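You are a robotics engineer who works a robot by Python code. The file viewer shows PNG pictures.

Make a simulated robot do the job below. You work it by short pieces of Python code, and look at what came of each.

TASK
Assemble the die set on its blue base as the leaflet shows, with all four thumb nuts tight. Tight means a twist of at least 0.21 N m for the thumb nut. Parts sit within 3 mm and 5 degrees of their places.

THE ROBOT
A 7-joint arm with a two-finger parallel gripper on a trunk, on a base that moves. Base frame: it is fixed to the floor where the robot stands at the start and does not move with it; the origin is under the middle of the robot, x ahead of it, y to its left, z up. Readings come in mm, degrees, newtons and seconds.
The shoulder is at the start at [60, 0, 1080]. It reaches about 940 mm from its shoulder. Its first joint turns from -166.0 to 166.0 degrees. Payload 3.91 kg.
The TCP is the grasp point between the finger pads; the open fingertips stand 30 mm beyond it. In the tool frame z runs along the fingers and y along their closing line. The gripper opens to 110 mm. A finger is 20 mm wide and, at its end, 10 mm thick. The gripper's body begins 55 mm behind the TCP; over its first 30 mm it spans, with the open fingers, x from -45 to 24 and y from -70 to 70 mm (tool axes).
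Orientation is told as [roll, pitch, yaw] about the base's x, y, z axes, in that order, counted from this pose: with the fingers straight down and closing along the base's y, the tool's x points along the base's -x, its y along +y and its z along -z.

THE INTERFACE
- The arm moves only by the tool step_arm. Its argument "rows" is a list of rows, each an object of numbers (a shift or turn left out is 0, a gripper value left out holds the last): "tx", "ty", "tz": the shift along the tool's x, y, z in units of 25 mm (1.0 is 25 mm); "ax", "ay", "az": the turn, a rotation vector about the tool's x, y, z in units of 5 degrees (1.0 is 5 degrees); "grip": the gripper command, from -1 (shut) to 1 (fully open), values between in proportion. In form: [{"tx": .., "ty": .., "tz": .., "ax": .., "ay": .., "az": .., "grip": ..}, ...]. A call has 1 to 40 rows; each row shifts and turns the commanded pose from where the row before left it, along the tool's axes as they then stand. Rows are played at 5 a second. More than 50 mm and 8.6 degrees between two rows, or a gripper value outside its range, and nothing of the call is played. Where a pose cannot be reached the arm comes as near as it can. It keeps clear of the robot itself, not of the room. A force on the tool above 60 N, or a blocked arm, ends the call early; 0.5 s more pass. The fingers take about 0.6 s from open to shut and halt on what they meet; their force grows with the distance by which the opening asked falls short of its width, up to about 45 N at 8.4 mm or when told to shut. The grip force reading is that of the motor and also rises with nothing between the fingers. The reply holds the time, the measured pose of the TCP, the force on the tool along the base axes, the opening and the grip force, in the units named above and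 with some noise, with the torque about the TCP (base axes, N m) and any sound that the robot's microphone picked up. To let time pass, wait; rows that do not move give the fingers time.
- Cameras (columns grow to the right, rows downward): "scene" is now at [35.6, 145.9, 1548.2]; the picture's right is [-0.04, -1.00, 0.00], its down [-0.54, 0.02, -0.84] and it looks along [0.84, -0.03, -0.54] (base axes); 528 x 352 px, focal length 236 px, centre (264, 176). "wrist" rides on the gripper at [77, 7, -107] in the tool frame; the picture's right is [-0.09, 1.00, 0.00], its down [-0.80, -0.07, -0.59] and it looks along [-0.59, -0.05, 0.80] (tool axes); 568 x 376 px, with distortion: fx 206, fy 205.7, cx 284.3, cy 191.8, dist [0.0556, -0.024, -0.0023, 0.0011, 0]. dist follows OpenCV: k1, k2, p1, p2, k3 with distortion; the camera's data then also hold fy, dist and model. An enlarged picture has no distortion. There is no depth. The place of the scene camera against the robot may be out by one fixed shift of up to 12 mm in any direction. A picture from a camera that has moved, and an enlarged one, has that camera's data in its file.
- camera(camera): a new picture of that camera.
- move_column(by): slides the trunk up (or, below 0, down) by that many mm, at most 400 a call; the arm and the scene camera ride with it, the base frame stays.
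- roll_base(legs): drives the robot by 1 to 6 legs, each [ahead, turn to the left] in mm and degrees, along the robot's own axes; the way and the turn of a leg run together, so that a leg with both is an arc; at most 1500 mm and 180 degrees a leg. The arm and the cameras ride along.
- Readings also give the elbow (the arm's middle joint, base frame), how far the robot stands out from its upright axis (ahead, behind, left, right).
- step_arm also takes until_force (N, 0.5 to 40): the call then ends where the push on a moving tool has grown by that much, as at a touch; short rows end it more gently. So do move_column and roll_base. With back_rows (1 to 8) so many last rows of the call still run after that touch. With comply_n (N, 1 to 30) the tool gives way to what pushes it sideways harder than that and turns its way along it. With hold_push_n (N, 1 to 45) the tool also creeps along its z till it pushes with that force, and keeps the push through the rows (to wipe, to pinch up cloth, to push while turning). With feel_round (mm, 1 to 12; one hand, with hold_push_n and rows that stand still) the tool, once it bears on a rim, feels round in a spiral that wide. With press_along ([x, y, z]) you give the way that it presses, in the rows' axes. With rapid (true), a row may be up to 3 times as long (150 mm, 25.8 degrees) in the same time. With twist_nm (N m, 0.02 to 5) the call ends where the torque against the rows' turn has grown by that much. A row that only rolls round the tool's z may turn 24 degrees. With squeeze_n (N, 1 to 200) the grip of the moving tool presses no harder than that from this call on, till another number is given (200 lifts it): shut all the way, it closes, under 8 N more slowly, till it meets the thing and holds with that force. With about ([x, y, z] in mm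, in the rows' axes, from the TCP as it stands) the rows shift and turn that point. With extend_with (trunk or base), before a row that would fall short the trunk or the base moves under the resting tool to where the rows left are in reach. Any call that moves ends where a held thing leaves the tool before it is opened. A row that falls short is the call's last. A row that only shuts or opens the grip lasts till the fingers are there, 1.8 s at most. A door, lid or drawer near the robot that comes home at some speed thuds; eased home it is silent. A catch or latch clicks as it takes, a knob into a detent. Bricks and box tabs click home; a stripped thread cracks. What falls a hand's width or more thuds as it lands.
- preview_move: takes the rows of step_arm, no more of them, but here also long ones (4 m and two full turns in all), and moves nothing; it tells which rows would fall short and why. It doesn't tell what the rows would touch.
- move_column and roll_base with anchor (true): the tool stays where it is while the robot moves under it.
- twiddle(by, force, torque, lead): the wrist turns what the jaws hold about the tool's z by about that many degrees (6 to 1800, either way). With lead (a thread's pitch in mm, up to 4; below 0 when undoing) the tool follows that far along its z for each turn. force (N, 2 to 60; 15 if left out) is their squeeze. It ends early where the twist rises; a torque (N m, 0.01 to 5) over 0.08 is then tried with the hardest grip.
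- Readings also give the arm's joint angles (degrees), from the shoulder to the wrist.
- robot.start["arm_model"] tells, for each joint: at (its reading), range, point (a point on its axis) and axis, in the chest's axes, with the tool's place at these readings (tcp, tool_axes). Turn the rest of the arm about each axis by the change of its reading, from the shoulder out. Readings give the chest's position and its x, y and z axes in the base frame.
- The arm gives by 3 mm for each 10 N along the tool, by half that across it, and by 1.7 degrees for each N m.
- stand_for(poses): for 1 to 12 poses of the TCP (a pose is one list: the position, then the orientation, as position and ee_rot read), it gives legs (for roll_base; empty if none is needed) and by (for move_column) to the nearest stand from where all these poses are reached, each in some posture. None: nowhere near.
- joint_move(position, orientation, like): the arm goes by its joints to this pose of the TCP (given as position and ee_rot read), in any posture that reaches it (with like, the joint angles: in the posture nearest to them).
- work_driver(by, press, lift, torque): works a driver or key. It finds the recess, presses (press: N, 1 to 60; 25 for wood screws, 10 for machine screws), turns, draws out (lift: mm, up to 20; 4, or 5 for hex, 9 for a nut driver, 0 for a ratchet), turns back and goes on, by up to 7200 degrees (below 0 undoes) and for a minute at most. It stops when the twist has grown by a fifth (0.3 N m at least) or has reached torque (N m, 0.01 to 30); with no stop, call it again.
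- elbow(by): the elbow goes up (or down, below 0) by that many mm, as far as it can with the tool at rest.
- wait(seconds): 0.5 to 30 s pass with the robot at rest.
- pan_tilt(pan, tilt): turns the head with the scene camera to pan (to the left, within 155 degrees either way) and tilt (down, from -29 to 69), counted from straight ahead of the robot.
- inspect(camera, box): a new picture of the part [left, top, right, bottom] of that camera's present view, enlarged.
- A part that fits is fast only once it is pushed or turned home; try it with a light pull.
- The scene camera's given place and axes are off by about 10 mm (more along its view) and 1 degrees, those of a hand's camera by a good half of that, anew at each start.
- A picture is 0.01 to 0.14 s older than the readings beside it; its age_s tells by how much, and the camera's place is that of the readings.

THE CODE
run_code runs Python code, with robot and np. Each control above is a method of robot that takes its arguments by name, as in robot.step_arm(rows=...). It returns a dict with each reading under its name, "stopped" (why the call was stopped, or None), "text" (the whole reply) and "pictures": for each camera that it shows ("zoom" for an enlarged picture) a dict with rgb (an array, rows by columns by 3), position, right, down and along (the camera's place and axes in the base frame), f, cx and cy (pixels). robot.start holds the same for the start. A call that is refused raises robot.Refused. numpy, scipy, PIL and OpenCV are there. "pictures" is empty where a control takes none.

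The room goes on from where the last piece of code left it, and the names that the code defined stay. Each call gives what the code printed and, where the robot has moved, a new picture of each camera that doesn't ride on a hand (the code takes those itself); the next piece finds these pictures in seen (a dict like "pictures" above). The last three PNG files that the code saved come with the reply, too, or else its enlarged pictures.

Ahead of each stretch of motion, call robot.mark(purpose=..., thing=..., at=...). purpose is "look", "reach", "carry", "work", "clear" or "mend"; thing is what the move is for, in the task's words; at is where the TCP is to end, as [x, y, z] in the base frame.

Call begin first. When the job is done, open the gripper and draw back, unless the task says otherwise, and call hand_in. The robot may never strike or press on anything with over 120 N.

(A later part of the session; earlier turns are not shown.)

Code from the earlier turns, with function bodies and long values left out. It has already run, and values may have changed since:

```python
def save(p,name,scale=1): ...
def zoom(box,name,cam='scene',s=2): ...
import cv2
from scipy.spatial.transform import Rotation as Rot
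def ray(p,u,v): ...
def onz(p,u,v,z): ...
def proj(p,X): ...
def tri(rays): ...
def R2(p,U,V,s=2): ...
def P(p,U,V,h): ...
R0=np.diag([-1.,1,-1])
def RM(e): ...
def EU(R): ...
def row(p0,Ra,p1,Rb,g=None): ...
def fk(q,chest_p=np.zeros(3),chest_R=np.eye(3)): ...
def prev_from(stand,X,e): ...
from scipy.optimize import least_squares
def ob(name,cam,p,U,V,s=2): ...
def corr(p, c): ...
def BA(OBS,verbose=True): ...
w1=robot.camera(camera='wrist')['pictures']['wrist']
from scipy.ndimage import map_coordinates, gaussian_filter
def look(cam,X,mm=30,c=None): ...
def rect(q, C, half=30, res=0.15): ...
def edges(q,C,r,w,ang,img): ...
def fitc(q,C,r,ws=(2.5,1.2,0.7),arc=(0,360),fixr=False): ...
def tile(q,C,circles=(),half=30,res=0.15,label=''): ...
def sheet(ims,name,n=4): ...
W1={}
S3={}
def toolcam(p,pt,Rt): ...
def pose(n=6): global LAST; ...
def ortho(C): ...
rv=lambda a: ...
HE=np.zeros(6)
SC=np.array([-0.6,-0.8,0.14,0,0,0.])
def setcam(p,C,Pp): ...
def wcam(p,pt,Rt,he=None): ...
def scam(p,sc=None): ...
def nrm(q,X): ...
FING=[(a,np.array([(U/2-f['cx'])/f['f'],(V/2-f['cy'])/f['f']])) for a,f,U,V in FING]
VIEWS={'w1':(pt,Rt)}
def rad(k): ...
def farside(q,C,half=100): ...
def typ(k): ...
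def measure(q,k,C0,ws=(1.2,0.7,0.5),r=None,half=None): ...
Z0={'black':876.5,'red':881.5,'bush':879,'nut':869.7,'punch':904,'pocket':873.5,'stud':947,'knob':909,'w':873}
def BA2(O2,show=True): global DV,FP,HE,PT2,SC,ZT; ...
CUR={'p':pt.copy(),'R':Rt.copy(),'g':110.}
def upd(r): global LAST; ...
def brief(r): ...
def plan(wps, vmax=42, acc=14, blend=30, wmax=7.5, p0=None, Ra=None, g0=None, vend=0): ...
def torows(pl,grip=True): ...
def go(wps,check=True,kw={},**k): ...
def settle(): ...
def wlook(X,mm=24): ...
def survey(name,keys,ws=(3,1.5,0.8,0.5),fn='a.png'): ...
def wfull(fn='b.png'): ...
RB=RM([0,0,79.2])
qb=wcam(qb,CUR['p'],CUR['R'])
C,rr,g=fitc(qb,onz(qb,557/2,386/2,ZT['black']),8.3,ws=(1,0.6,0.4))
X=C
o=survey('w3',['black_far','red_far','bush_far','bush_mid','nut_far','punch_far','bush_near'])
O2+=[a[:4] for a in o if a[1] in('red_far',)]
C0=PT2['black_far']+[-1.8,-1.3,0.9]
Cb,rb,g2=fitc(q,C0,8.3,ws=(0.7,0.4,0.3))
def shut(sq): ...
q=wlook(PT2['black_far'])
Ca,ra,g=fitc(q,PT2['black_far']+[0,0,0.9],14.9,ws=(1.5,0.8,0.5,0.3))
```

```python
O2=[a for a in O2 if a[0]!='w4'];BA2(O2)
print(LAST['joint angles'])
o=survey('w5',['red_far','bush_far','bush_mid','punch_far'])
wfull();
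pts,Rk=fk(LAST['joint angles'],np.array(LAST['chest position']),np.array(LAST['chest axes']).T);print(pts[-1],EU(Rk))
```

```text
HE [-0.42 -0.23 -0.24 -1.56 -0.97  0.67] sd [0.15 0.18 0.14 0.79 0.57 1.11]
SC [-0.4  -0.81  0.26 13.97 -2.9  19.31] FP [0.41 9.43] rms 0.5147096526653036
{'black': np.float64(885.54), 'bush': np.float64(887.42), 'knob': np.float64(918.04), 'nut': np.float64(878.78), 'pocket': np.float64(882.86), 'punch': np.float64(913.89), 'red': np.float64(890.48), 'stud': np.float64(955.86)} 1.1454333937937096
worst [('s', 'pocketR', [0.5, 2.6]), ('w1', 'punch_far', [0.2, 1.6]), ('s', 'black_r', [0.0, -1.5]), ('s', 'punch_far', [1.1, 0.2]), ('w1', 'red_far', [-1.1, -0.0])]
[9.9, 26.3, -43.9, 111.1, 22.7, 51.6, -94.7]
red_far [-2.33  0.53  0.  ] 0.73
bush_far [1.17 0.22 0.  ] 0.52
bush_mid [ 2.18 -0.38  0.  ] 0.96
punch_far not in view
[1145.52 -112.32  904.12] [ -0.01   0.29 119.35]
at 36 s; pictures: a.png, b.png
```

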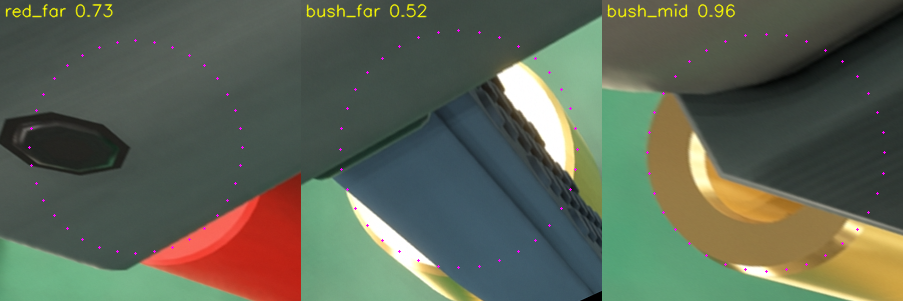

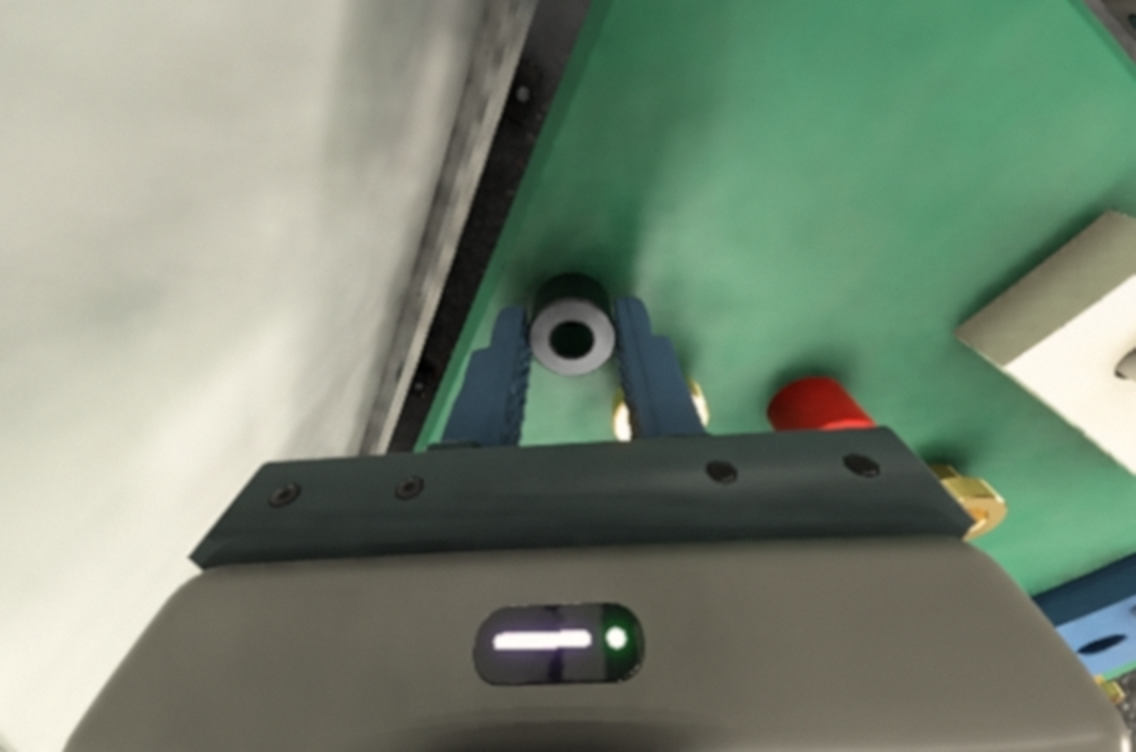

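```python
X=PT2['pocketL']
robot.mark(purpose='carry',thing='black die button',at=[float(X[0]),float(X[1]),float(X[2]+33)])
p=CUR['p']
go([(p+[0,0,70],None),([880,-112,1035],RM([0,0,92])),([X[0],X[1],1035],RB),([X[0],X[1],985],RB)],blend=45)
brief(settle());print(LAST['joint angles'])
o=survey('w6',['pocketL','pocketR','studBR','studFR','black_r','nut_r','bush_f','bush_near','red_top','nut_top','punch_near','bush_mid'])
wfull();
```

```text
t 40.0 p [712.8, 37.8, 984.7] e [0.2, -0.2, 79.1] F [0.0, -0.2, -1.8] M [0.04, -0.01, 0.01] open 31.0 gf 22.1 | stop: None {"joints allow a turn about the tool's z of": [200.0, -200.0]}
   rows 17 miss [ 0.61  1.38 -0.3 ] [ 0.23  0.16 -0.1 ]
t 40.5 p [713.1, 39.1, 984.5] e [0.2, -0.2, 79.1] F [-0.1, -0.5, -0.3] M [0.0, 0.02, -0.04] open 31.0 gf 21.9 | stop: None {'mean force': [-0.17, -0.17, -0.81]}
[-34.5, 19.9, -26.8, 99.4, 10.1, 62.9, 15.2]
pocketL [-3.66 -2.94  0.  ] 0.82
pocketR [-3.07  2.36  0.  ] 0.54
studBR not in view
studFR not in view
black_r not in view
nut_r not in view
bush_f [-3.82  1.74  0.  ] 0.99
bush_near [-2.07  1.27  0.  ] 0.72
red_top not in view
nut_top not in view
punch_near not in view
bush_mid not in view
at 40 s; pictures: scene, a.png, b.png
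```

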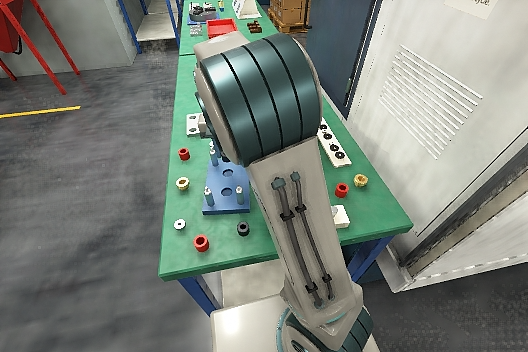

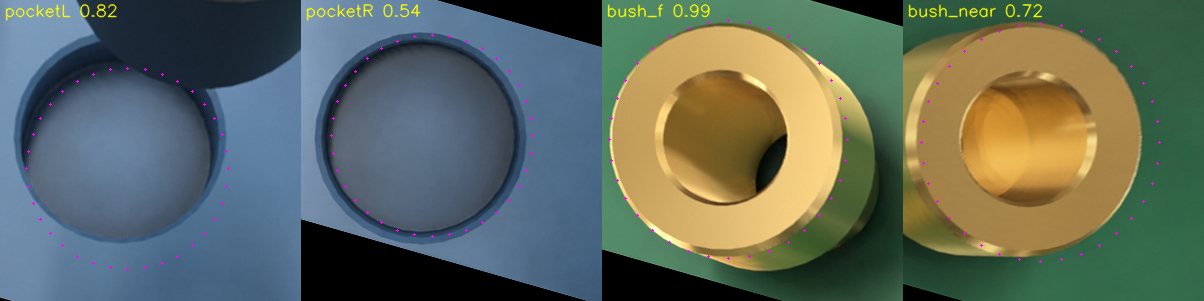

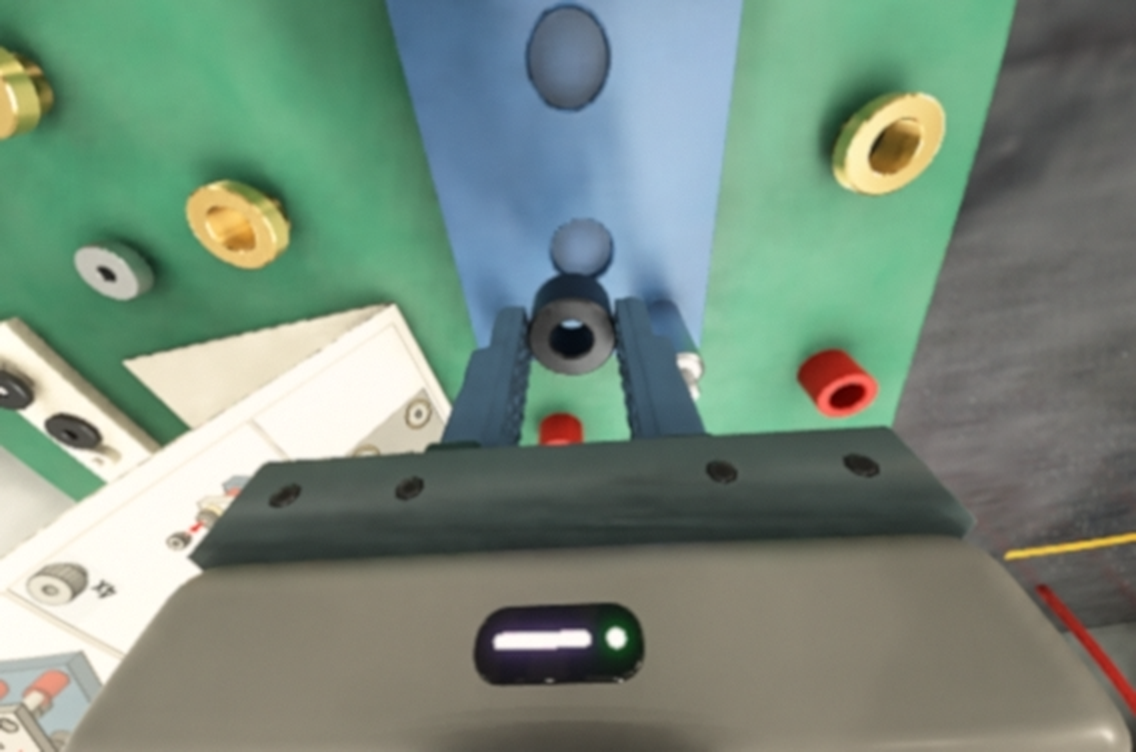

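```python
def ringscore(q,C,rs,span=7,res=0.2):
    half=max(rs)+span+2;im=np.sqrt(rect(q,C,half,res).astype(float))*16;n=im.shape[0]
    valid=cv2.erode((im.sum(-1)>0).astype(np.uint8),np.ones((7,7),np.uint8))
    gx=gaussian_filter(im,(1,1,0),order=(0,1,0));gy=gaussian_filter(im,(1,1,0),order=(1,0,0))
    m=int(span/res);sc=np.zeros((2*m+1,2*m+1));c=(n-1)/2
    for r in rs:
        for a in np.radians(np.arange(0,360,5)):
            g=np.linalg.norm(gx*np.cos(a)+gy*np.sin(a),axis=-1)*valid
            i=int(round(c+r*np.sin(a)/res));j=int(round(c+r*np.cos(a)/res))
            sc+=np.sqrt(np.minimum(g[i-m:i+m+1,j-m:j+m+1],6))
    sc=gaussian_filter(sc,0.7);i,j=np.unravel_index(sc.argmax(),sc.shape)
    return np.array([C[0]+(j-m)*res,C[1]-(i-m)*res,C[2]])
def fitrings(q,C,rs,ws=(0.6,0.4,0.3),scale=True):
    C=np.array(C,float);img=np.sqrt(np.asarray(q['rgb']).astype(float))*16;ang=np.radians(np.arange(0,360,3.));k=1.
    for w in ws:
        EE=[edges(q,C,r*k,w,ang,img) for r in rs];E=np.vstack([e[0] for e in EE]);g=np.concatenate([e[1] for e in EE]);rr=np.repeat(rs,len(ang))
        wt=np.minimum(g/np.percentile(g,70),1)**.7
        f=lambda x:np.append((np.hypot(E[:,0]-x[0],E[:,1]-x[1])-rr*x[2])*wt,(x[2]-1)*(5 if scale else 1000))
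        s=least_squares(f,[C[0],C[1],k],loss='cauchy',f_scale=0.08);C[:2]=s.x[:2];k=s.x[2]
    d=np.abs(s.fun[:-1]/np.maximum(wt,1e-3))
    return C,k,float(np.mean((d<0.13)&(wt>0.25)))
def radprof(q,C,rmax):
    ang=np.radians(np.arange(0,360,4.));s=np.arange(1,rmax,0.05);img=np.sqrt(np.asarray(q['rgb']).astype(float))*16
    Pn=np.stack([C[0]+np.outer(np.cos(ang),s),C[1]+np.outer(np.sin(ang),s),np.full((len(ang),len(s)),C[2])],-1);uv=proj(q,Pn.reshape(-1,3))-0.5
    v=np.stack([map_coordinates(img[...,k],[uv[:,1],uv[:,0]],order=1,mode='nearest') for k in range(3)],-1).reshape(len(ang),len(s),3)
    g=np.sqrt(np.linalg.norm(gaussian_filter(v,(0,2,0),order=(0,1,0)),axis=-1)).mean(0)
    from scipy.signal import find_peaks
    i,_=find_peaks(g,prominence=0.08);return [(round(s[j],2),round(g[j],2)) for j in i]
RING={'black':[14.9,8.3],'red':[16.1,11.7],'bush':[18.1,11.1],'nut':[14.3,4.9],'punch':[9.9],'pocket':[17.1],'stud':[3.0],'knob':[12.6],'w':[17,5]}
DZ={'black':1.,'red':.9,'bush':.9,'nut':0,'punch':1.,'pocket':1.,'stud':0,'knob':1.,'w':0}
ims=[];Q6={}
for k in ['pocketL','pocketR','bush_f','bush_near','nut_far','red2_top']:
    C0=PT2[k]+[-4,2,DZ[typ(k)]];q=wlook(C0);Q6[k]=q
    C=ringscore(q,C0,RING[typ(k)],span=5);C,s,g=fitrings(q,C,RING[typ(k)])
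    print(k,C-PT2[k],round(s,4),g,np.array(radprof(q,C,21)).T);ims.append(tile(q,C,[(C,r*s) for r in RING[typ(k)]],half=22,res=0.13,label=k))
sheet(ims,'a.png',3)
```

```text
pocketL [-4.93  1.81  1.  ] 0.9868 0.7916666666666666 [[10.8  13.35 15.7  16.85]
 [ 0.93  0.91  1.53  2.01]]
pocketR [-4.92  1.95  1.  ] 0.9842 1.0 [[14.85 15.35 15.75 16.85]
 [ 2.52  2.1   2.63  2.72]]
bush_f [-4.45  1.73  0.9 ] 0.9784 0.525 [[ 7.35  9.25 10.7  17.75 19.3 ]
 [ 0.95  1.59  2.84  2.81  1.23]]
bush_near [-4.64  1.74  0.9 ] 0.9881 0.6416666666666667 [[ 1.35  9.2  10.8  17.9  19.65]
 [ 0.63  1.19  2.32  2.49  0.97]]
nut_far [-3.93  1.73  0.  ] 0.9869 0.9166666666666666 [[ 1.6   3.8   4.8  14.15 15.55]
 [ 0.87  1.81  2.83  2.66  1.1 ]]
red2_top [-4.79  1.1   0.9 ] 1.0058 0.4708333333333333 [[ 1.55  2.85  9.3  10.95 16.25]
 [ 0.8   0.84  1.77  2.21  2.01]]
at 40 s; pictures: a.png
```

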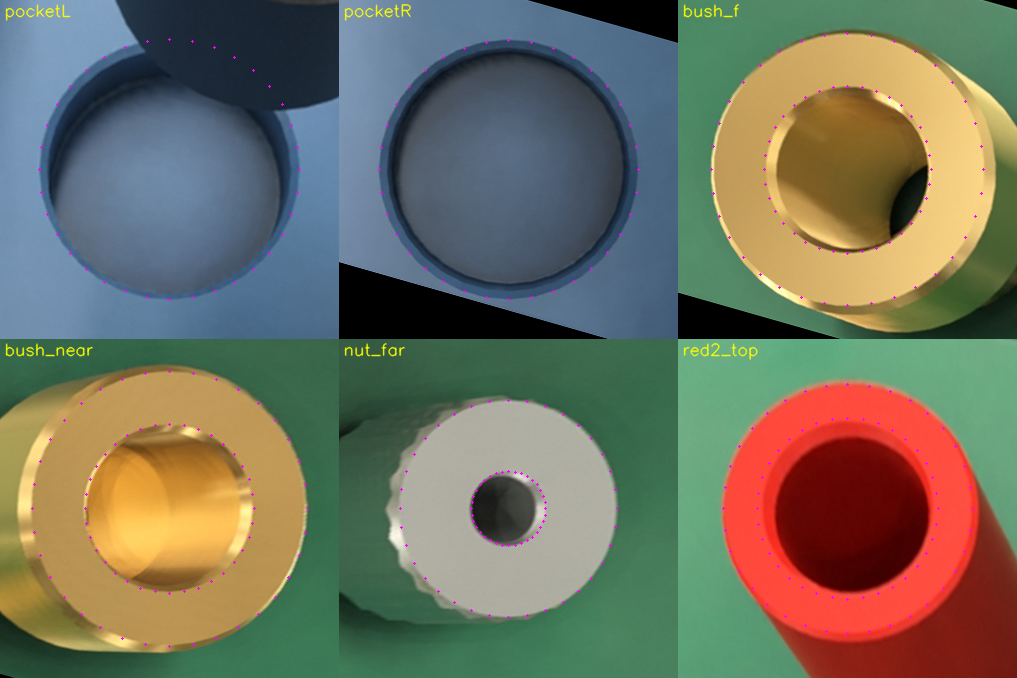

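```python
RING.update(red=[16.2,10.95],bush=[17.9,10.8],nut=[14.25,4.82],pocket=[16.95])
def meas(q,k,C0,span=4,rs=None):
    rs=rs or RING[typ(k)]
    C=ringscore(q,C0,rs,span=span);return fitrings(q,C,rs)
O3=[];RS=[]
for k,z in W1.items():
    if k=='w1':continue
    kk='black_old' if k=='black_far' else k
    q=wcam(z,*VIEWS['w1']);C,s,g=meas(q,k,PT2[kk]+[0,0,DZ[typ(k)]],span=2.5);O3.append(('w1',kk,nrm(q,C),1. if g>.6 else .4));print('w1',k,C-PT2[kk],round(s,3),round(g,2))
for k,z in S3.items():
    if k=='w1':continue
    kk='black_old' if k=='black_far' else k
    q=scam(z);C,s,g=meas(q,k,PT2[kk]+[0,0,DZ[typ(k)]],span=2.5);O3.append(('s',kk,nrm(q,C),1. if g>.35 else .4));print('s',k,C-PT2[kk],round(s,3),round(g,2))
for v,k,n,w in O2:
    if v in('w2','w3'):
        q=wcam(w1,*VIEWS[v]);d=q['right']*n[0]+q['down']*n[1]+q['along'];C=q['position']+d*(PT2[k][2]-q['position'][2])/d[2]
        O3.append((v,k,nrm(q,C+[0,0,DZ[typ(k)]]),0.6*w))
for k,q in Q6.items():
    C,s,g=meas(q,k,PT2[k]+[-4.6,1.8,DZ[typ(k)]],span=2);O3.append(('w6',k,nrm(q,C),1.));print('w6',k,C-PT2[k],round(s,3),round(g,2))
Z0={t:ZT.get(t,Z0[t])+DZ[t] for t in Z0}
import inspect as _i
def BA2(O2,show=True,sr=0.15,sp=0.6):
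    global HE,SC,PT2,ZT,FP,DV
    names=sorted({o[1] for o in O2});types=sorted({typ(n) for n in names});vs=sorted({o[0] for o in O2 if o[0]!='s'})
    nN,nT=len(names),len(types)
    x0=np.concatenate([HE,SC,FP,np.array([PT2[n][:2] for n in names]).ravel(),[Z0[t] for t in types],np.zeros(6*len(vs))])
    def unpack(x):
        xy=x[14:14+2*nN].reshape(-1,2);zt=dict(zip(types,x[14+2*nN:14+2*nN+nT]))
        return {n:np.array([*xy[i],zt[typ(n)]]) for i,n in enumerate(names)},zt,dict(zip(vs,x[14+2*nN+nT:].reshape(-1,6)))
    def f(x):
        Pn,zt,dv=unpack(x);res=[x[:3]/0.7,x[3:6]/5,x[6:9]/1.5,x[9:12]/20,[(x[12]-0.5)/0.5,(x[13]-9.5)/0.5]]
        res.append([(zt[t]-Z0[t])/15 for t in types]);res.append([(zt[t]-zt['nut']-Z0[t]+Z0['nut'])/1.5 for t in types])
        for v in vs: res+=[dv[v][:3]/sr,dv[v][3:]/sp]
        q=wcam({},np.zeros(3),np.eye(3),x[:6])
        for (fx,sg),n in FING: res.append((nrm(q,[np.sign(fx)*x[13],sg*(55+x[12]),30])-n)/0.002)
        cams={}
        for v in vs:
            Rv=rv(dv[v][:3])@VIEWS[v][1];wr=VIEWS[v][0]-205*VIEWS[v][1][:,2]
            cams[v]=wcam({},wr+dv[v][3:]+205*Rv[:,2],Rv,x[:6])
        cams['s']=scam({},x[6:12])
        for v,k,n,w in O2:
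            q=cams[v];d=np.linalg.norm(Pn[k]-q['position']);res.append((nrm(q,Pn[k])-n)*w/(0.0003+0.08/d))
        return np.concatenate(res)
    s=least_squares(f,x0,loss='soft_l1',x_scale='jac');x=s.x
    HE,SC,FP=x[:6],x[6:12],x[12:14];Pn,ZT,DV=unpack(x);PT2.update(Pn)
    sd=np.sqrt(np.diag(np.linalg.inv(s.jac.T@s.jac)));rs=s.fun[-2*len(O2):].reshape(-1,2)
    if show:
        print('HE',HE,'sd',sd[:6]);print('SC',SC,'FP',FP,'rms',rs.std());print({k:round(float(v),2) for k,v in ZT.items()},sd[14+2*nN])
        print('worst',[(O2[i][0],O2[i][1],rs[i].round(1).tolist()) for i in np.argsort(-np.abs(rs).max(1))[:5]])
        for v in vs[-6:]:print(v,DV[v])
BA2(O3)
for k,v in PT2.items():print(k,v)
```

```text
w1 black_far [-0.12 -0.14  1.  ] 0.996 0.96
w1 red_far [-0.37 -0.24  0.9 ] 1.015 0.86
w1 bush_far [-0.1   0.17  0.9 ] 1.002 0.75
w1 nut_far [-0.21  0.2   0.  ] 0.995 0.94
w1 punch_far [-1.45  0.05  1.  ] 0.998 0.8
w1 punch_near [-0.12  0.41  1.  ] 0.992 0.66
w1 nut_r [-0.17 -0.1   0.  ] 0.985 0.94
w1 black_r [-0.22  0.03  1.  ] 0.988 0.8
w1 pocketR [-0.13 -0.27  1.  ] 0.998 0.77
w1 pocketL [-0.42  0.21  1.  ] 0.997 0.92
w1 studBR [-0.16 -0.09  0.  ] 0.986 0.93
s black_far [0.11 0.21 1.  ] 0.99 0.79
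s red_far [-0.4  -0.79  0.9 ] 1.027 0.76
s bush_far [0.07 0.15 0.9 ] 0.997 0.85
s bush_mid [0.12 0.03 0.9 ] 1.0 0.65
s bush_near [0.17 0.16 0.9 ] 0.999 0.83
s bush_f [0.08 0.18 0.9 ] 0.996 0.88
s nut_far [ 0.35 -0.21  0.  ] 0.987 0.84
s punch_far [-0.66  0.5   1.  ] 1.019 0.72
s punch_near [-0.21  0.57  1.  ] 0.999 0.68
s nut_r [-0.11 -0.14  0.  ] 0.987 0.99
s black_r [-0.12 -0.09  1.  ] 0.993 0.97
s pocketR [ 0.14 -0.45  1.  ] 0.998 1.0
s pocketL [ 0.18 -0.11  1.  ] 0.999 0.98
s studBR [-0.02 -0.04  0.  ] 1.002 1.0
s studBL [-0.02 -0.03  0.  ] 1.014 0.91
s studFR [0.03 0.07 0.  ] 1.023 0.93
s studFL [ 0.01 -0.02  0.  ] 1.006 0.95
s red_top [ 0.03 -0.05  0.9 ] 1.005 0.8
s red2_top [-0.01 -0.08  0.9 ] 1.009 0.91
s red_l1 [ 0.16 -0.06  0.9 ] 1.009 0.91
s nut_top [-0.    0.02  0.  ] 0.989 0.93
s nut_l [0.04 0.03 0.  ] 0.991 0.97
s knob [-0.14 -1.37  1.  ] 0.997 0.86
w6 pocketL [-4.93  1.8   1.  ] 0.995 0.79
w6 pocketR [-4.92  1.95  1.  ] 0.993 1.0
w6 bush_f [-4.46  1.69  0.9 ] 0.992 0.72
w6 bush_near [-4.64  1.75  0.9 ] 1.001 0.79
w6 nut_far [-3.96  1.72  0.  ] 0.992 0.94
w6 red2_top [-4.8   1.29  0.9 ] 1.004 0.83
HE [ 0.01 -0.01 -0.21 -2.26 -1.67 -0.49] sd [0.17 0.13 0.11 0.79 0.43 1.23]
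SC [-0.6  -0.83  0.21  9.79 -4.85 25.29] FP [0.64 9.43] rms 0.306382505542161
{'black': 885.02, 'bush': 886.99, 'knob': 917.27, 'nut': 876.99, 'pocket': 881.97, 'punch': 913.36, 'red': 889.6, 'stud': 954.66} 1.3183695290520827
worst [('s', 'red_far', [0.1, -1.5]), ('s', 'punch_near', [1.3, -0.1]), ('s', 'punch_far', [-0.9, 1.3]), ('w2', 'red_far', [-0.0, -0.9]), ('w1', 'punch_near', [0.5, 0.2])]
w1 [ 0.1   0.    0.04 -0.13  0.31  0.2 ]
w2 [-0.1   0.07  0.03 -0.24 -0.27 -0.45]
w3 [ 0.03 -0.05 -0.04  0.21  0.1  -0.04]
w6 [-0.03 -0.02 -0.03  0.15 -0.12  0.24]
black_far [1145.06 -112.2   885.02]
black_old [1093.3  -175.01  885.02]
black_r [ 719.1  -163.87  885.02]
bush_f [567.5   31.03 886.99]
bush_far [1097.42  -92.43  886.99]
bush_mid [933.35 -97.93 886.99]
bush_near [865.71 -18.22 886.99]
knob [687.22 339.28 917.27]
nut_far [954.69 -15.75 876.99]
nut_l [677.65 196.33 876.99]
nut_r [ 797.07 -178.9   876.99]
nut_top [ 555.61 -109.6   876.99]
pocketL [707.3   38.16 881.97]
pocketR [693.42 -36.35 881.97]
punch_far [ 956.95 -188.11  913.36]
punch_near [ 887.87 -179.75  913.36]
red2_top [572.59 168.89 889.6 ]
red_far [1025.76 -111.28  889.6 ]
red_l1 [758.37 172.96 889.6 ]
red_top [ 608.86 -178.99  889.6 ]
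studBL [755.85  69.96 954.66]
studBR [727.44 -83.3  954.66]
studFL [673.42  85.21 954.66]
studFR [644.92 -67.96 954.66]
at 40 s; pictures: none, as the robot has not moved
```

```python
RB=RM([0,0,79.5])
def held(k,zt,rs=None,span=3,x0=0):
    # ring of the held part, in a frame with the tool upright at the origin; returns it in tool axes
    p,R=CUR['p'],CUR['R'];z=wlook(p+R@[x0,0,zt]);q=wcam(z,np.zeros(3),R0)
    C,s,g=meas(q,k,R0@[x0,0,zt],span=span,rs=rs)
    Cd=q['position']+(C-q['position'])/s
    return R0@C,R0@Cd,s,g,tile(q,C,[(C,r*s) for r in (rs or RING[typ(k)])],half=22,res=0.13,label='held '+k)
def target(k,X=None,span=3,rs=None):
    X=PT2[k] if X is None else X
    q=wlook(X);C,s,g=meas(q,k,X,span=span,rs=rs)
    return C,s,g,tile(q,C,[(C,r*s) for r in (rs or RING[typ(k)])],half=22,res=0.13,label=k)
h,hd,s,g,im1=held('black',19.1);print('held',h,hd,s,g)
C,s,g,im2=target('pocketL');print('pocket',C,s,g)
H=h.copy()
tgt=C-RB@H+[0,0,23+6];print(tgt)
go([(tgt+[0,0,25],RB),(tgt,RB)],vmax=25,acc=9)
brief(settle());brief(settle())
h,hd,s,g,im3=held('black',19.1);print('held',h,hd,s,g)
C,s,g,im4=target('pocketL');print('pocket',C,s,g)
print('button bottom',CUR['p']+CUR['R']@(h+[0,0,23]))
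sheet([im1,im2,im3,im4],'a.png');save(wlook(C,30),'b.png',2)
```

```text
held [-0.09 -0.06 19.1 ] [ 0.09 -0.05 18.8 ] 1.0024027238574946 0.8875
pocket [707.06  38.37 881.97] 1.0065943215936408 0.7916666666666666
[706.99  38.3  930.07]
t 41.8 p [708.8, 37.3, 930.4] e [-0.4, 0.1, 79.6] F [0.0, 0.6, -1.4] M [-0.01, -0.02, -0.01] open 31.0 gf 22.0 | stop: None {"joints allow a turn about the tool's z of": [200.0, -250.0]}
   rows 5 miss [ 1.81 -1.    0.33] [-0.17 -0.38  0.1 ]
t 42.3 p [708.5, 37.3, 929.9] e [-0.4, 0.1, 79.6] F [0.4, 0.0, -1.3] M [0.03, 0.01, 0.01] open 31.0 gf 21.7 | stop: None {'mean force': [-0.4, 0.31, -1.51]}
t 42.8 p [708.5, 37.2, 929.9] e [-0.4, 0.1, 79.6] F [-0.1, 0.5, -1.0] M [0.0, -0.03, 0.01] open 31.0 gf 22.1 | stop: None {'mean force': [0.25, 0.08, -0.44]}
held [-0.1  -0.06 19.1 ] [ 0.05 -0.05 18.84] 1.0020501615422372 0.8583333333333333
pocket [707.57  36.02 881.97] 0.9936979900950734 0.6166666666666667
button bottom [708.86  37.16 887.8 ]
at 43 s; pictures: scene, a.png, b.png
```

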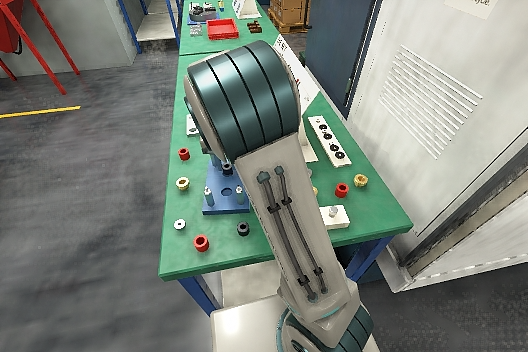

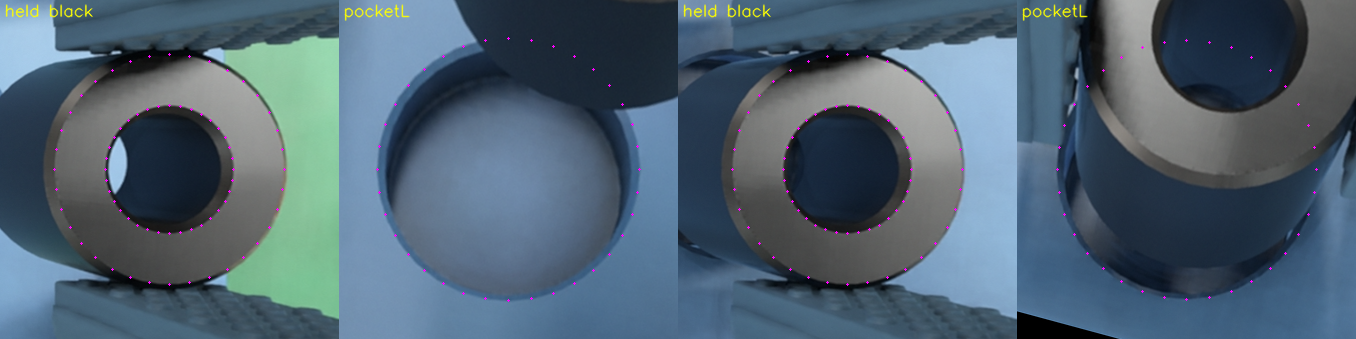

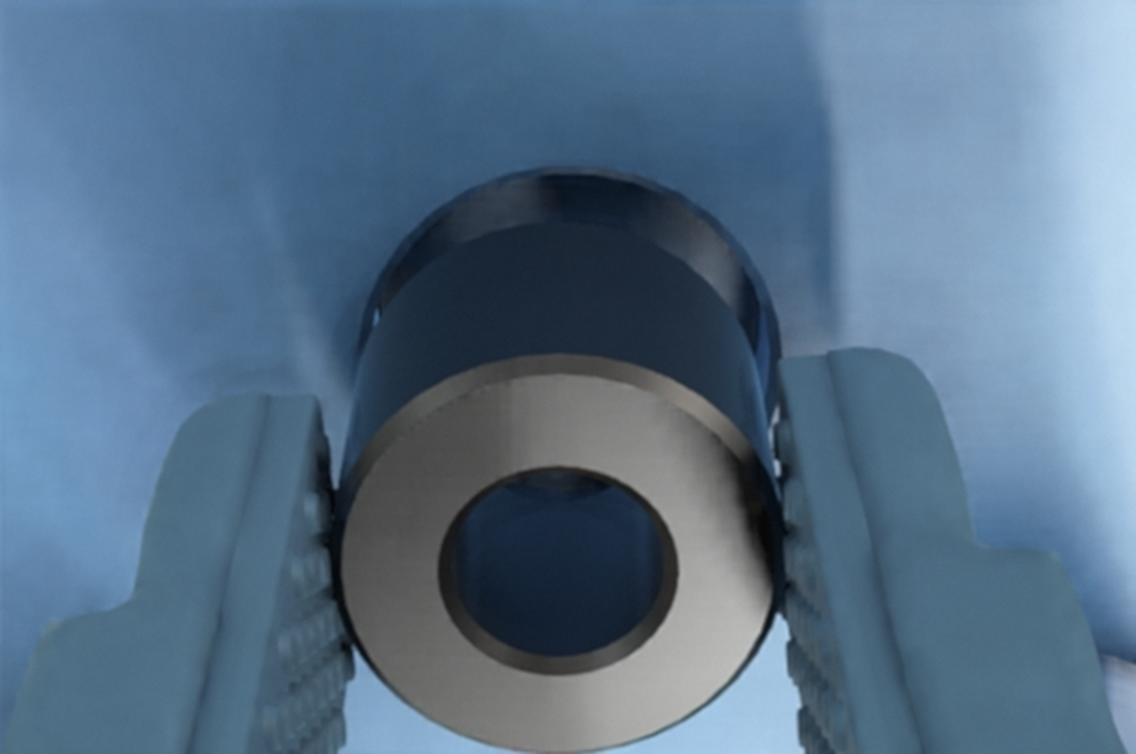

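```python
def TM(p,e): M=np.eye(4);M[:3,:3]=RM(e);M[:3,3]=p;return M
log=[(None,TM([1040.55,-178.67,1064.8],[0.1,0,89.9])),
(TM([1094.02,-175.23,939.44],[0,0,79.2]),TM([1093.6,-175.3,940.5],[0,0.1,79.2])),
(TM([1146.29,-110.53,938.97],[0,0,119]),TM([1145.6,-110.4,939.1],[0,-0.2,118.9])),
(TM([1144.8,-112.4,904.5],[0,0,119]),TM([1146.3,-112.8,904.1],[0,0.3,119.3])),
(TM([712.19,36.42,985],[0,0,79.2]),TM([713.1,39.1,984.5],[0.2,-0.2,79.1])),
(TM([706.99,38.3,930.07],[0,0,79.5]),TM([708.5,37.2,929.9],[-0.4,0.1,79.6]))]
cmd=log[0][1].copy()
for i in range(1,len(log)):
    cmd=cmd@np.linalg.inv(log[i-1][1])@log[i][0];m=log[i][1]
    print(i,'cmd',cmd[:3,3],EU(cmd[:3,:3]),'meas-cmd',m[:3,3]-cmd[:3,3],np.degrees(Rot.from_matrix(m[:3,:3]@cmd[:3,:3].T).as_rotvec()))
for i in range(3):
    r=settle();p=robot.camera(camera='wrist')['pictures']['wrist'];tc=toolcam(p,CUR['p'],CUR['R'])
    pts,Rk=fk(r['joint angles'],np.array(r['chest position']),np.array(r['chest axes']).T)
    print(r['position'],r['ee_rot'],r['joint angles'],r['chest position'],tc['position'],pts[-1])
C,s,g,im4=target('pocketL');print('pocket',C,s,g)
for k in ['bush_f','bush_near','nut_far']:
    try: C,s,g,im=target(k);print(k,C-PT2[k],s,g)
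    except Exception as e: print(k,e)
```

```text
1 cmd [1094.02 -175.23  939.44] [ 0.   0.  79.2] meas-cmd [-0.42 -0.07  1.06] [-0.1   0.02  0.  ]
2 cmd [1146.71 -110.46  938.04] [ -0.06  -0.08 119.  ] meas-cmd [-1.11  0.06  1.06] [ 0.08  0.12 -0.1 ]
3 cmd [1145.98 -112.51  903.44] [ -0.06   0.12 119.1 ] meas-cmd [ 0.32 -0.29  0.66] [-0.19 -0.03  0.2 ]
4 cmd [712.44  37.97 985.06] [ 0.07 -0.18 79.  ] meas-cmd [ 0.66  1.13 -0.56] [0.05 0.13 0.1 ]
5 cmd [706.45  37.13 930.61] [-0.13  0.02 79.4 ] meas-cmd [ 2.05  0.07 -0.71] [-0.12 -0.25  0.2 ]
[708.5, 37.2, 929.9] [-0.4, 0.1, 79.6] [-33.9, 23.6, -25.3, 103.4, 11.6, 55.7, 14.2] [822.1, -492.1, 969.1] [  77.05    8.12 -107.82] [707.56  37.8  931.58]
[708.5, 37.2, 929.9] [-0.4, 0.1, 79.6] [-33.9, 23.6, -25.3, 103.4, 11.6, 55.7, 14.2] [822.1, -492.1, 969.1] [  77.05    8.12 -107.82] [707.56  37.8  931.58]
[708.5, 37.2, 929.9] [-0.4, 0.1, 79.6] [-33.9, 23.6, -25.3, 103.4, 11.6, 55.7, 14.2] [822.1, -492.1, 969.1] [  77.05    8.12 -107.82] [707.56  37.8  931.58]
pocket [707.57  35.99 881.97] 0.9940550508170659 0.625
bush_f [ 2.19 -2.15  0.  ] 0.9912286076130365 0.8125
bush_near [-1.72 -1.32  0.  ] 0.993509291409647 0.8208333333333333
nut_far [-2.44 -1.26  0.  ] 0.9834826378889443 0.5625
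at 44 s; pictures: scene, 210_zoom.png, 211_zoom.png, 212_zoom.png
```

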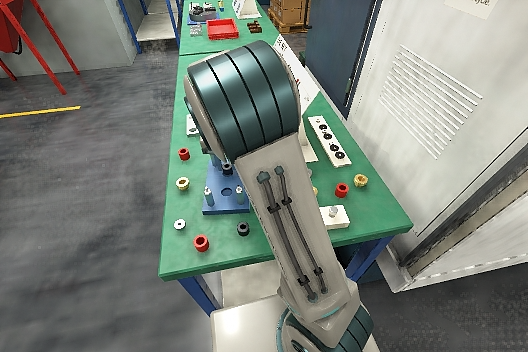

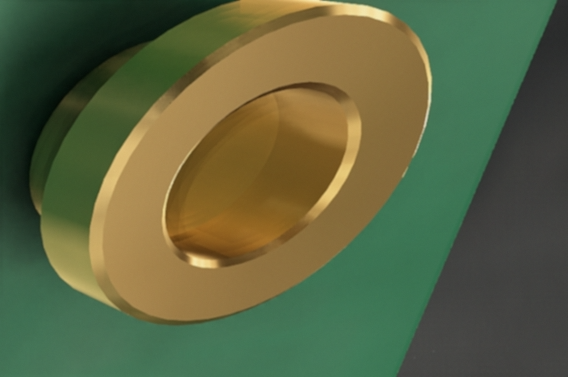

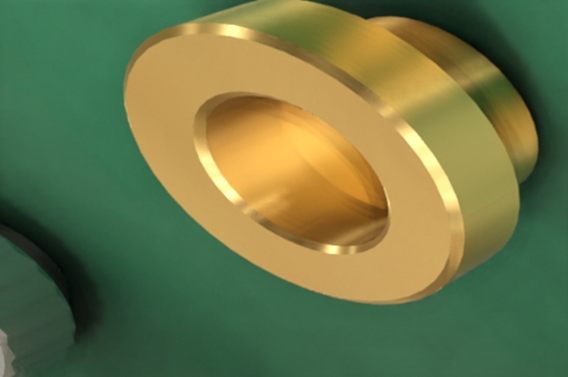

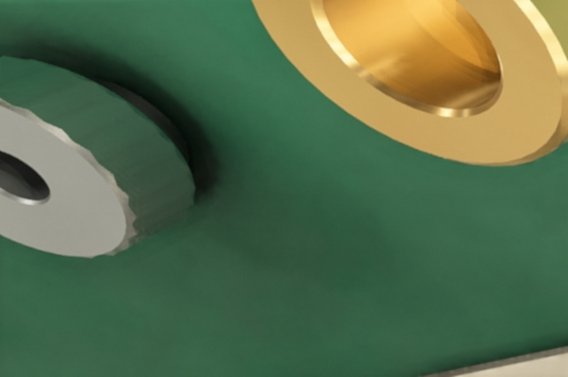

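```python
def addview(name,keys,span=3.5,fn='a.png',gmin=0.5):
    VIEWS[name]=(CUR['p'].copy(),CUR['R'].copy());ims=[]
    for k in keys:
        q=wlook(PT2[k])
        if q is None: print(k,'not in view');continue
        C,s,g=meas(q,k,PT2[k],span=span);print(k,C-PT2[k],round(s,4),round(g,2))
        ims.append(tile(q,C,[(C,r*s) for r in RING[typ(k)]],half=22,res=0.15,label='%s %.2f'%(k,g)))
        if g>gmin: O3.append((name,k,nrm(q,C),1. if g>0.7 else 0.6))
    if ims: sheet(ims,fn)
def truepose(v):
    Rv=rv(DV[v][:3])@VIEWS[v][1];return VIEWS[v][0]-205*VIEWS[v][1][:,2]+DV[v][3:]+205*Rv[:,2],Rv
addview('w7',['pocketL','bush_f','bush_near','nut_far','red2_top'])
BA2(O3)
h,hd,s,g,im3=held('black',19.1);print('held',h,hd,s,g)
tp,tR=truepose('w7');print('true-read',tp-CUR['p']);print('button bottom',tp+tR@(hd+[0,0,23]),'pocket',PT2['pocketL'])
```

```text
pocketL [ 0.26 -2.18  0.  ] 0.9935 0.63
bush_f [ 2.19 -2.15  0.  ] 0.9914 0.81
bush_near [-1.73 -1.32  0.  ] 0.9935 0.82
nut_far [-2.44 -1.26  0.  ] 0.9835 0.56
red2_top [-0.26 -2.71  0.  ] 1.0077 0.53
HE [ 0.14 -0.01 -0.27 -2.55 -1.67 -0.67] sd [0.17 0.12 0.11 0.79 0.41 1.24]
SC [-0.63 -0.82  0.13 10.04 -4.57 24.67] FP [0.64 9.43] rms 0.8907474435223247
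{'black': 884.97, 'bush': 886.78, 'knob': 917.22, 'nut': 876.94, 'pocket': 881.72, 'punch': 913.32, 'red': 889.68, 'stud': 954.44} 1.3061260804731256
worst [('w7', 'red2_top', [-8.4, -0.3]), ('s', 'red_far', [0.3, -1.7]), ('s', 'punch_near', [1.4, -0.2]), ('s', 'punch_far', [-0.9, 1.1]), ('w6', 'red2_top', [0.9, 0.2])]
w1 [ 0.14 -0.01  0.06 -0.1   0.25  0.11]
w2 [-0.07  0.05  0.04 -0.21 -0.35 -0.54]
w3 [ 0.02 -0.04 -0.03  0.19  0.08  0.01]
w6 [ 0.01 -0.04 -0.01  0.27 -0.9  -0.28]
w7 [-0.1   0.02 -0.01 -0.14  0.94  1.41]
held [-0.12 -0.06 19.1 ] [ 0.02 -0.05 18.85] 1.0019404420947748 0.8625
true-read [-0.21  0.57  1.41]
button bottom [708.59  37.54 889.46] pocket [707.57  37.28 881.72]
at 44 s; pictures: a.png
```

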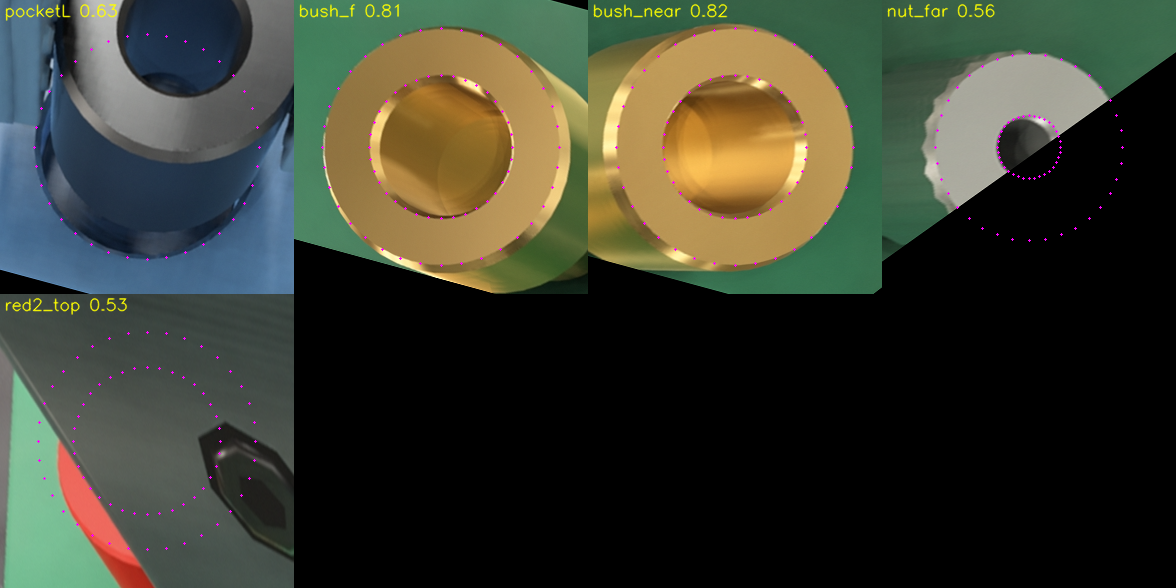

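```python
O3=[a for a in O3 if not(a[0]=='w7' and a[1]=='red2_top')]
def rel(ds,**kw):
    # small shifts given in base axes, one row each
    R=CUR['R'];rows=[row(np.zeros(3),R,np.array(d,float),R) for d in ds]
    r=upd(robot.step_arm(rows=rows,**kw));brief(r);return r
r=rel([[-1.0,-0.3,-3]]+[[0,0,-3]]*2+[[0,0,-2]]*5,until_force=8)
brief(settle())
save(wlook(PT2['pocketL'],30),'a.png',2)
```

```text
t 45.8 p [706.1, 38.0, 923.4] e [-0.5, 0.0, 79.6] F [2.1, -0.2, -1.3] M [0.02, -0.08, 0.03] open 31.0 gf 22.3 | stop: stopped in row 5: the force on the tool changed by as much as was asked; the commanded pose now lies on the row's line, as far along as the tool got {"joints allow a turn about the tool's z of": [200.0, -250.0], 'stopped in row 5': "the force on the tool changed by as much as was asked; the commanded pose now lies on the row's line, as far along as the tool got"}
t 46.3 p [706.0, 37.8, 923.6] e [-0.6, -0.1, 79.5] F [2.3, 1.6, -1.8] M [0.05, -0.17, 0.01] open 31.0 gf 22.0 | stop: None {'mean force': [2.77, 0.92, -1.77]}
at 46 s; pictures: scene, a.png
```

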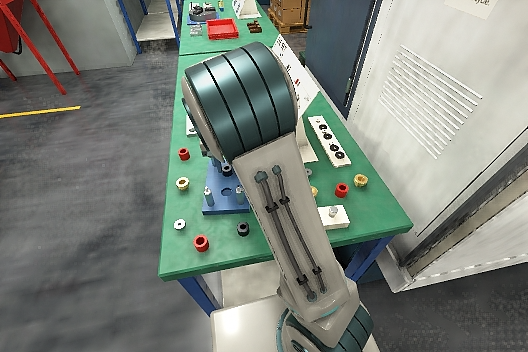

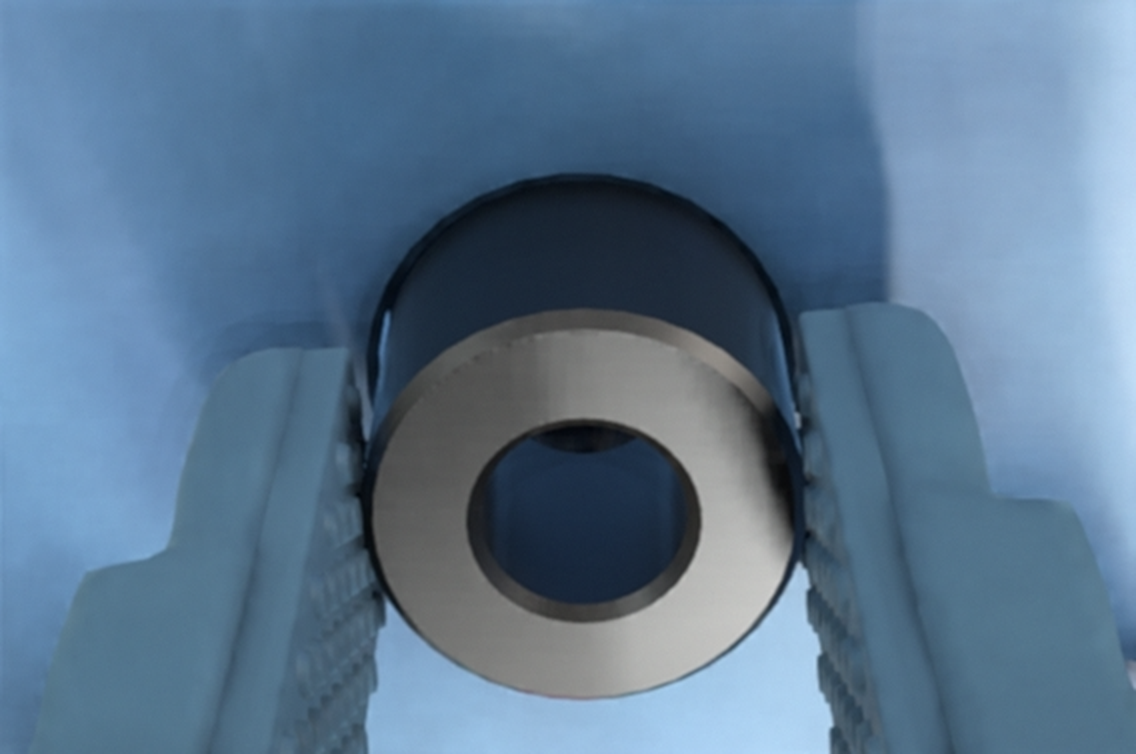

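```python
r=rel([[0.4,0.15,-1]]+[[0,0,-1.5]]*7,until_force=15)
brief(settle())
save(wlook(PT2['pocketL'],30),'a.png',2)
h,hd,s,g,im3=held('black',19.1);print('held',h,hd,s,g)
```

```text
t 48.1 p [707.6, 37.1, 916.1] e [-0.5, -0.1, 79.5] F [5.9, 0.0, 4.8] M [-0.05, -0.13, 0.03] open 31.0 gf 21.8 | stop: None {"joints allow a turn about the tool's z of": [200.0, -250.0]}
t 48.6 p [707.6, 37.2, 916.1] e [-0.5, -0.1, 79.6] F [5.7, -0.6, 5.1] M [-0.08, -0.13, -0.01] open 31.0 gf 22.2 | stop: None {'mean force': [4.49, -0.16, 5.05]}
held [-0.13 -0.08 19.1 ] [-0.05 -0.07 18.96] 1.0011125455757905 0.9083333333333333
at 49 s; pictures: scene, a.png
```

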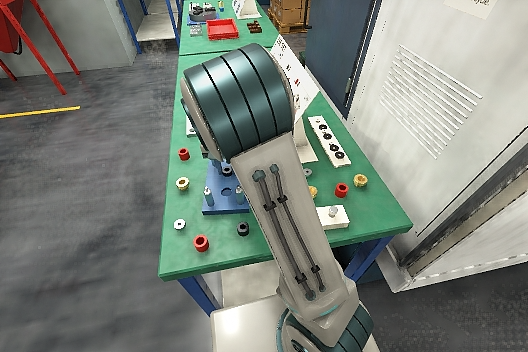

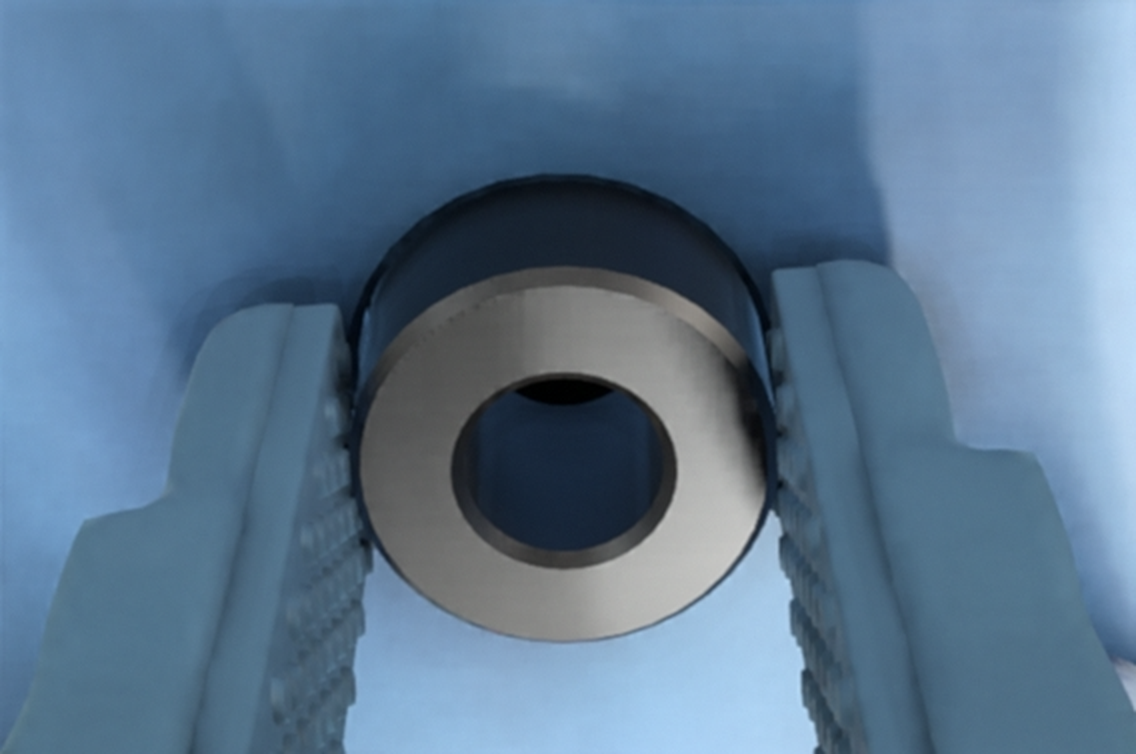

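```python
robot.mark(purpose='work',thing='black die button',at=[707.6,37.2,915.])
r=rel([[0.5,0,-1],[0,0,-1],[0,0,-1]],until_force=12)
brief(settle())
h,hd,s,g,im3=held('black',19.1);top=CUR['p']+CUR['R']@hd;print('top',top)
q=wlook(PT2['pocketL'],30)
for dz in (13,15,17):
    C,rr,g=fitc(q,top-[0,0,dz],16.95,ws=(1.2,0.6,0.4),arc=(195,325),fixr=True);print(dz,C-top,g)
sheet([tile(q,C,[(C,16.95)],half=22,res=0.1)],'a.png')
```

```text
t 49.4 p [707.8, 37.1, 915.8] e [-0.3, -0.3, 79.6] F [4.1, -1.1, 10.3] M [0.04, -0.07, 0.03] open 31.1 gf 22.8 | stop: None {"joints allow a turn about the tool's z of": [200.0, -250.0]}
t 49.9 p [707.8, 37.1, 915.7] e [-0.4, -0.2, 79.6] F [2.9, 0.5, 11.9] M [-0.01, -0.06, -0.02] open 31.0 gf 22.1 | stop: None {'mean force': [3.44, -0.02, 10.37]}
top [708.09  37.36 896.83]
13 [ -0.05  -0.85 -13.  ] 1.0
15 [  0.18  -0.1  -15.  ] 1.0
17 [  0.42   0.65 -17.  ] 1.0
at 50 s; pictures: scene, a.png
```

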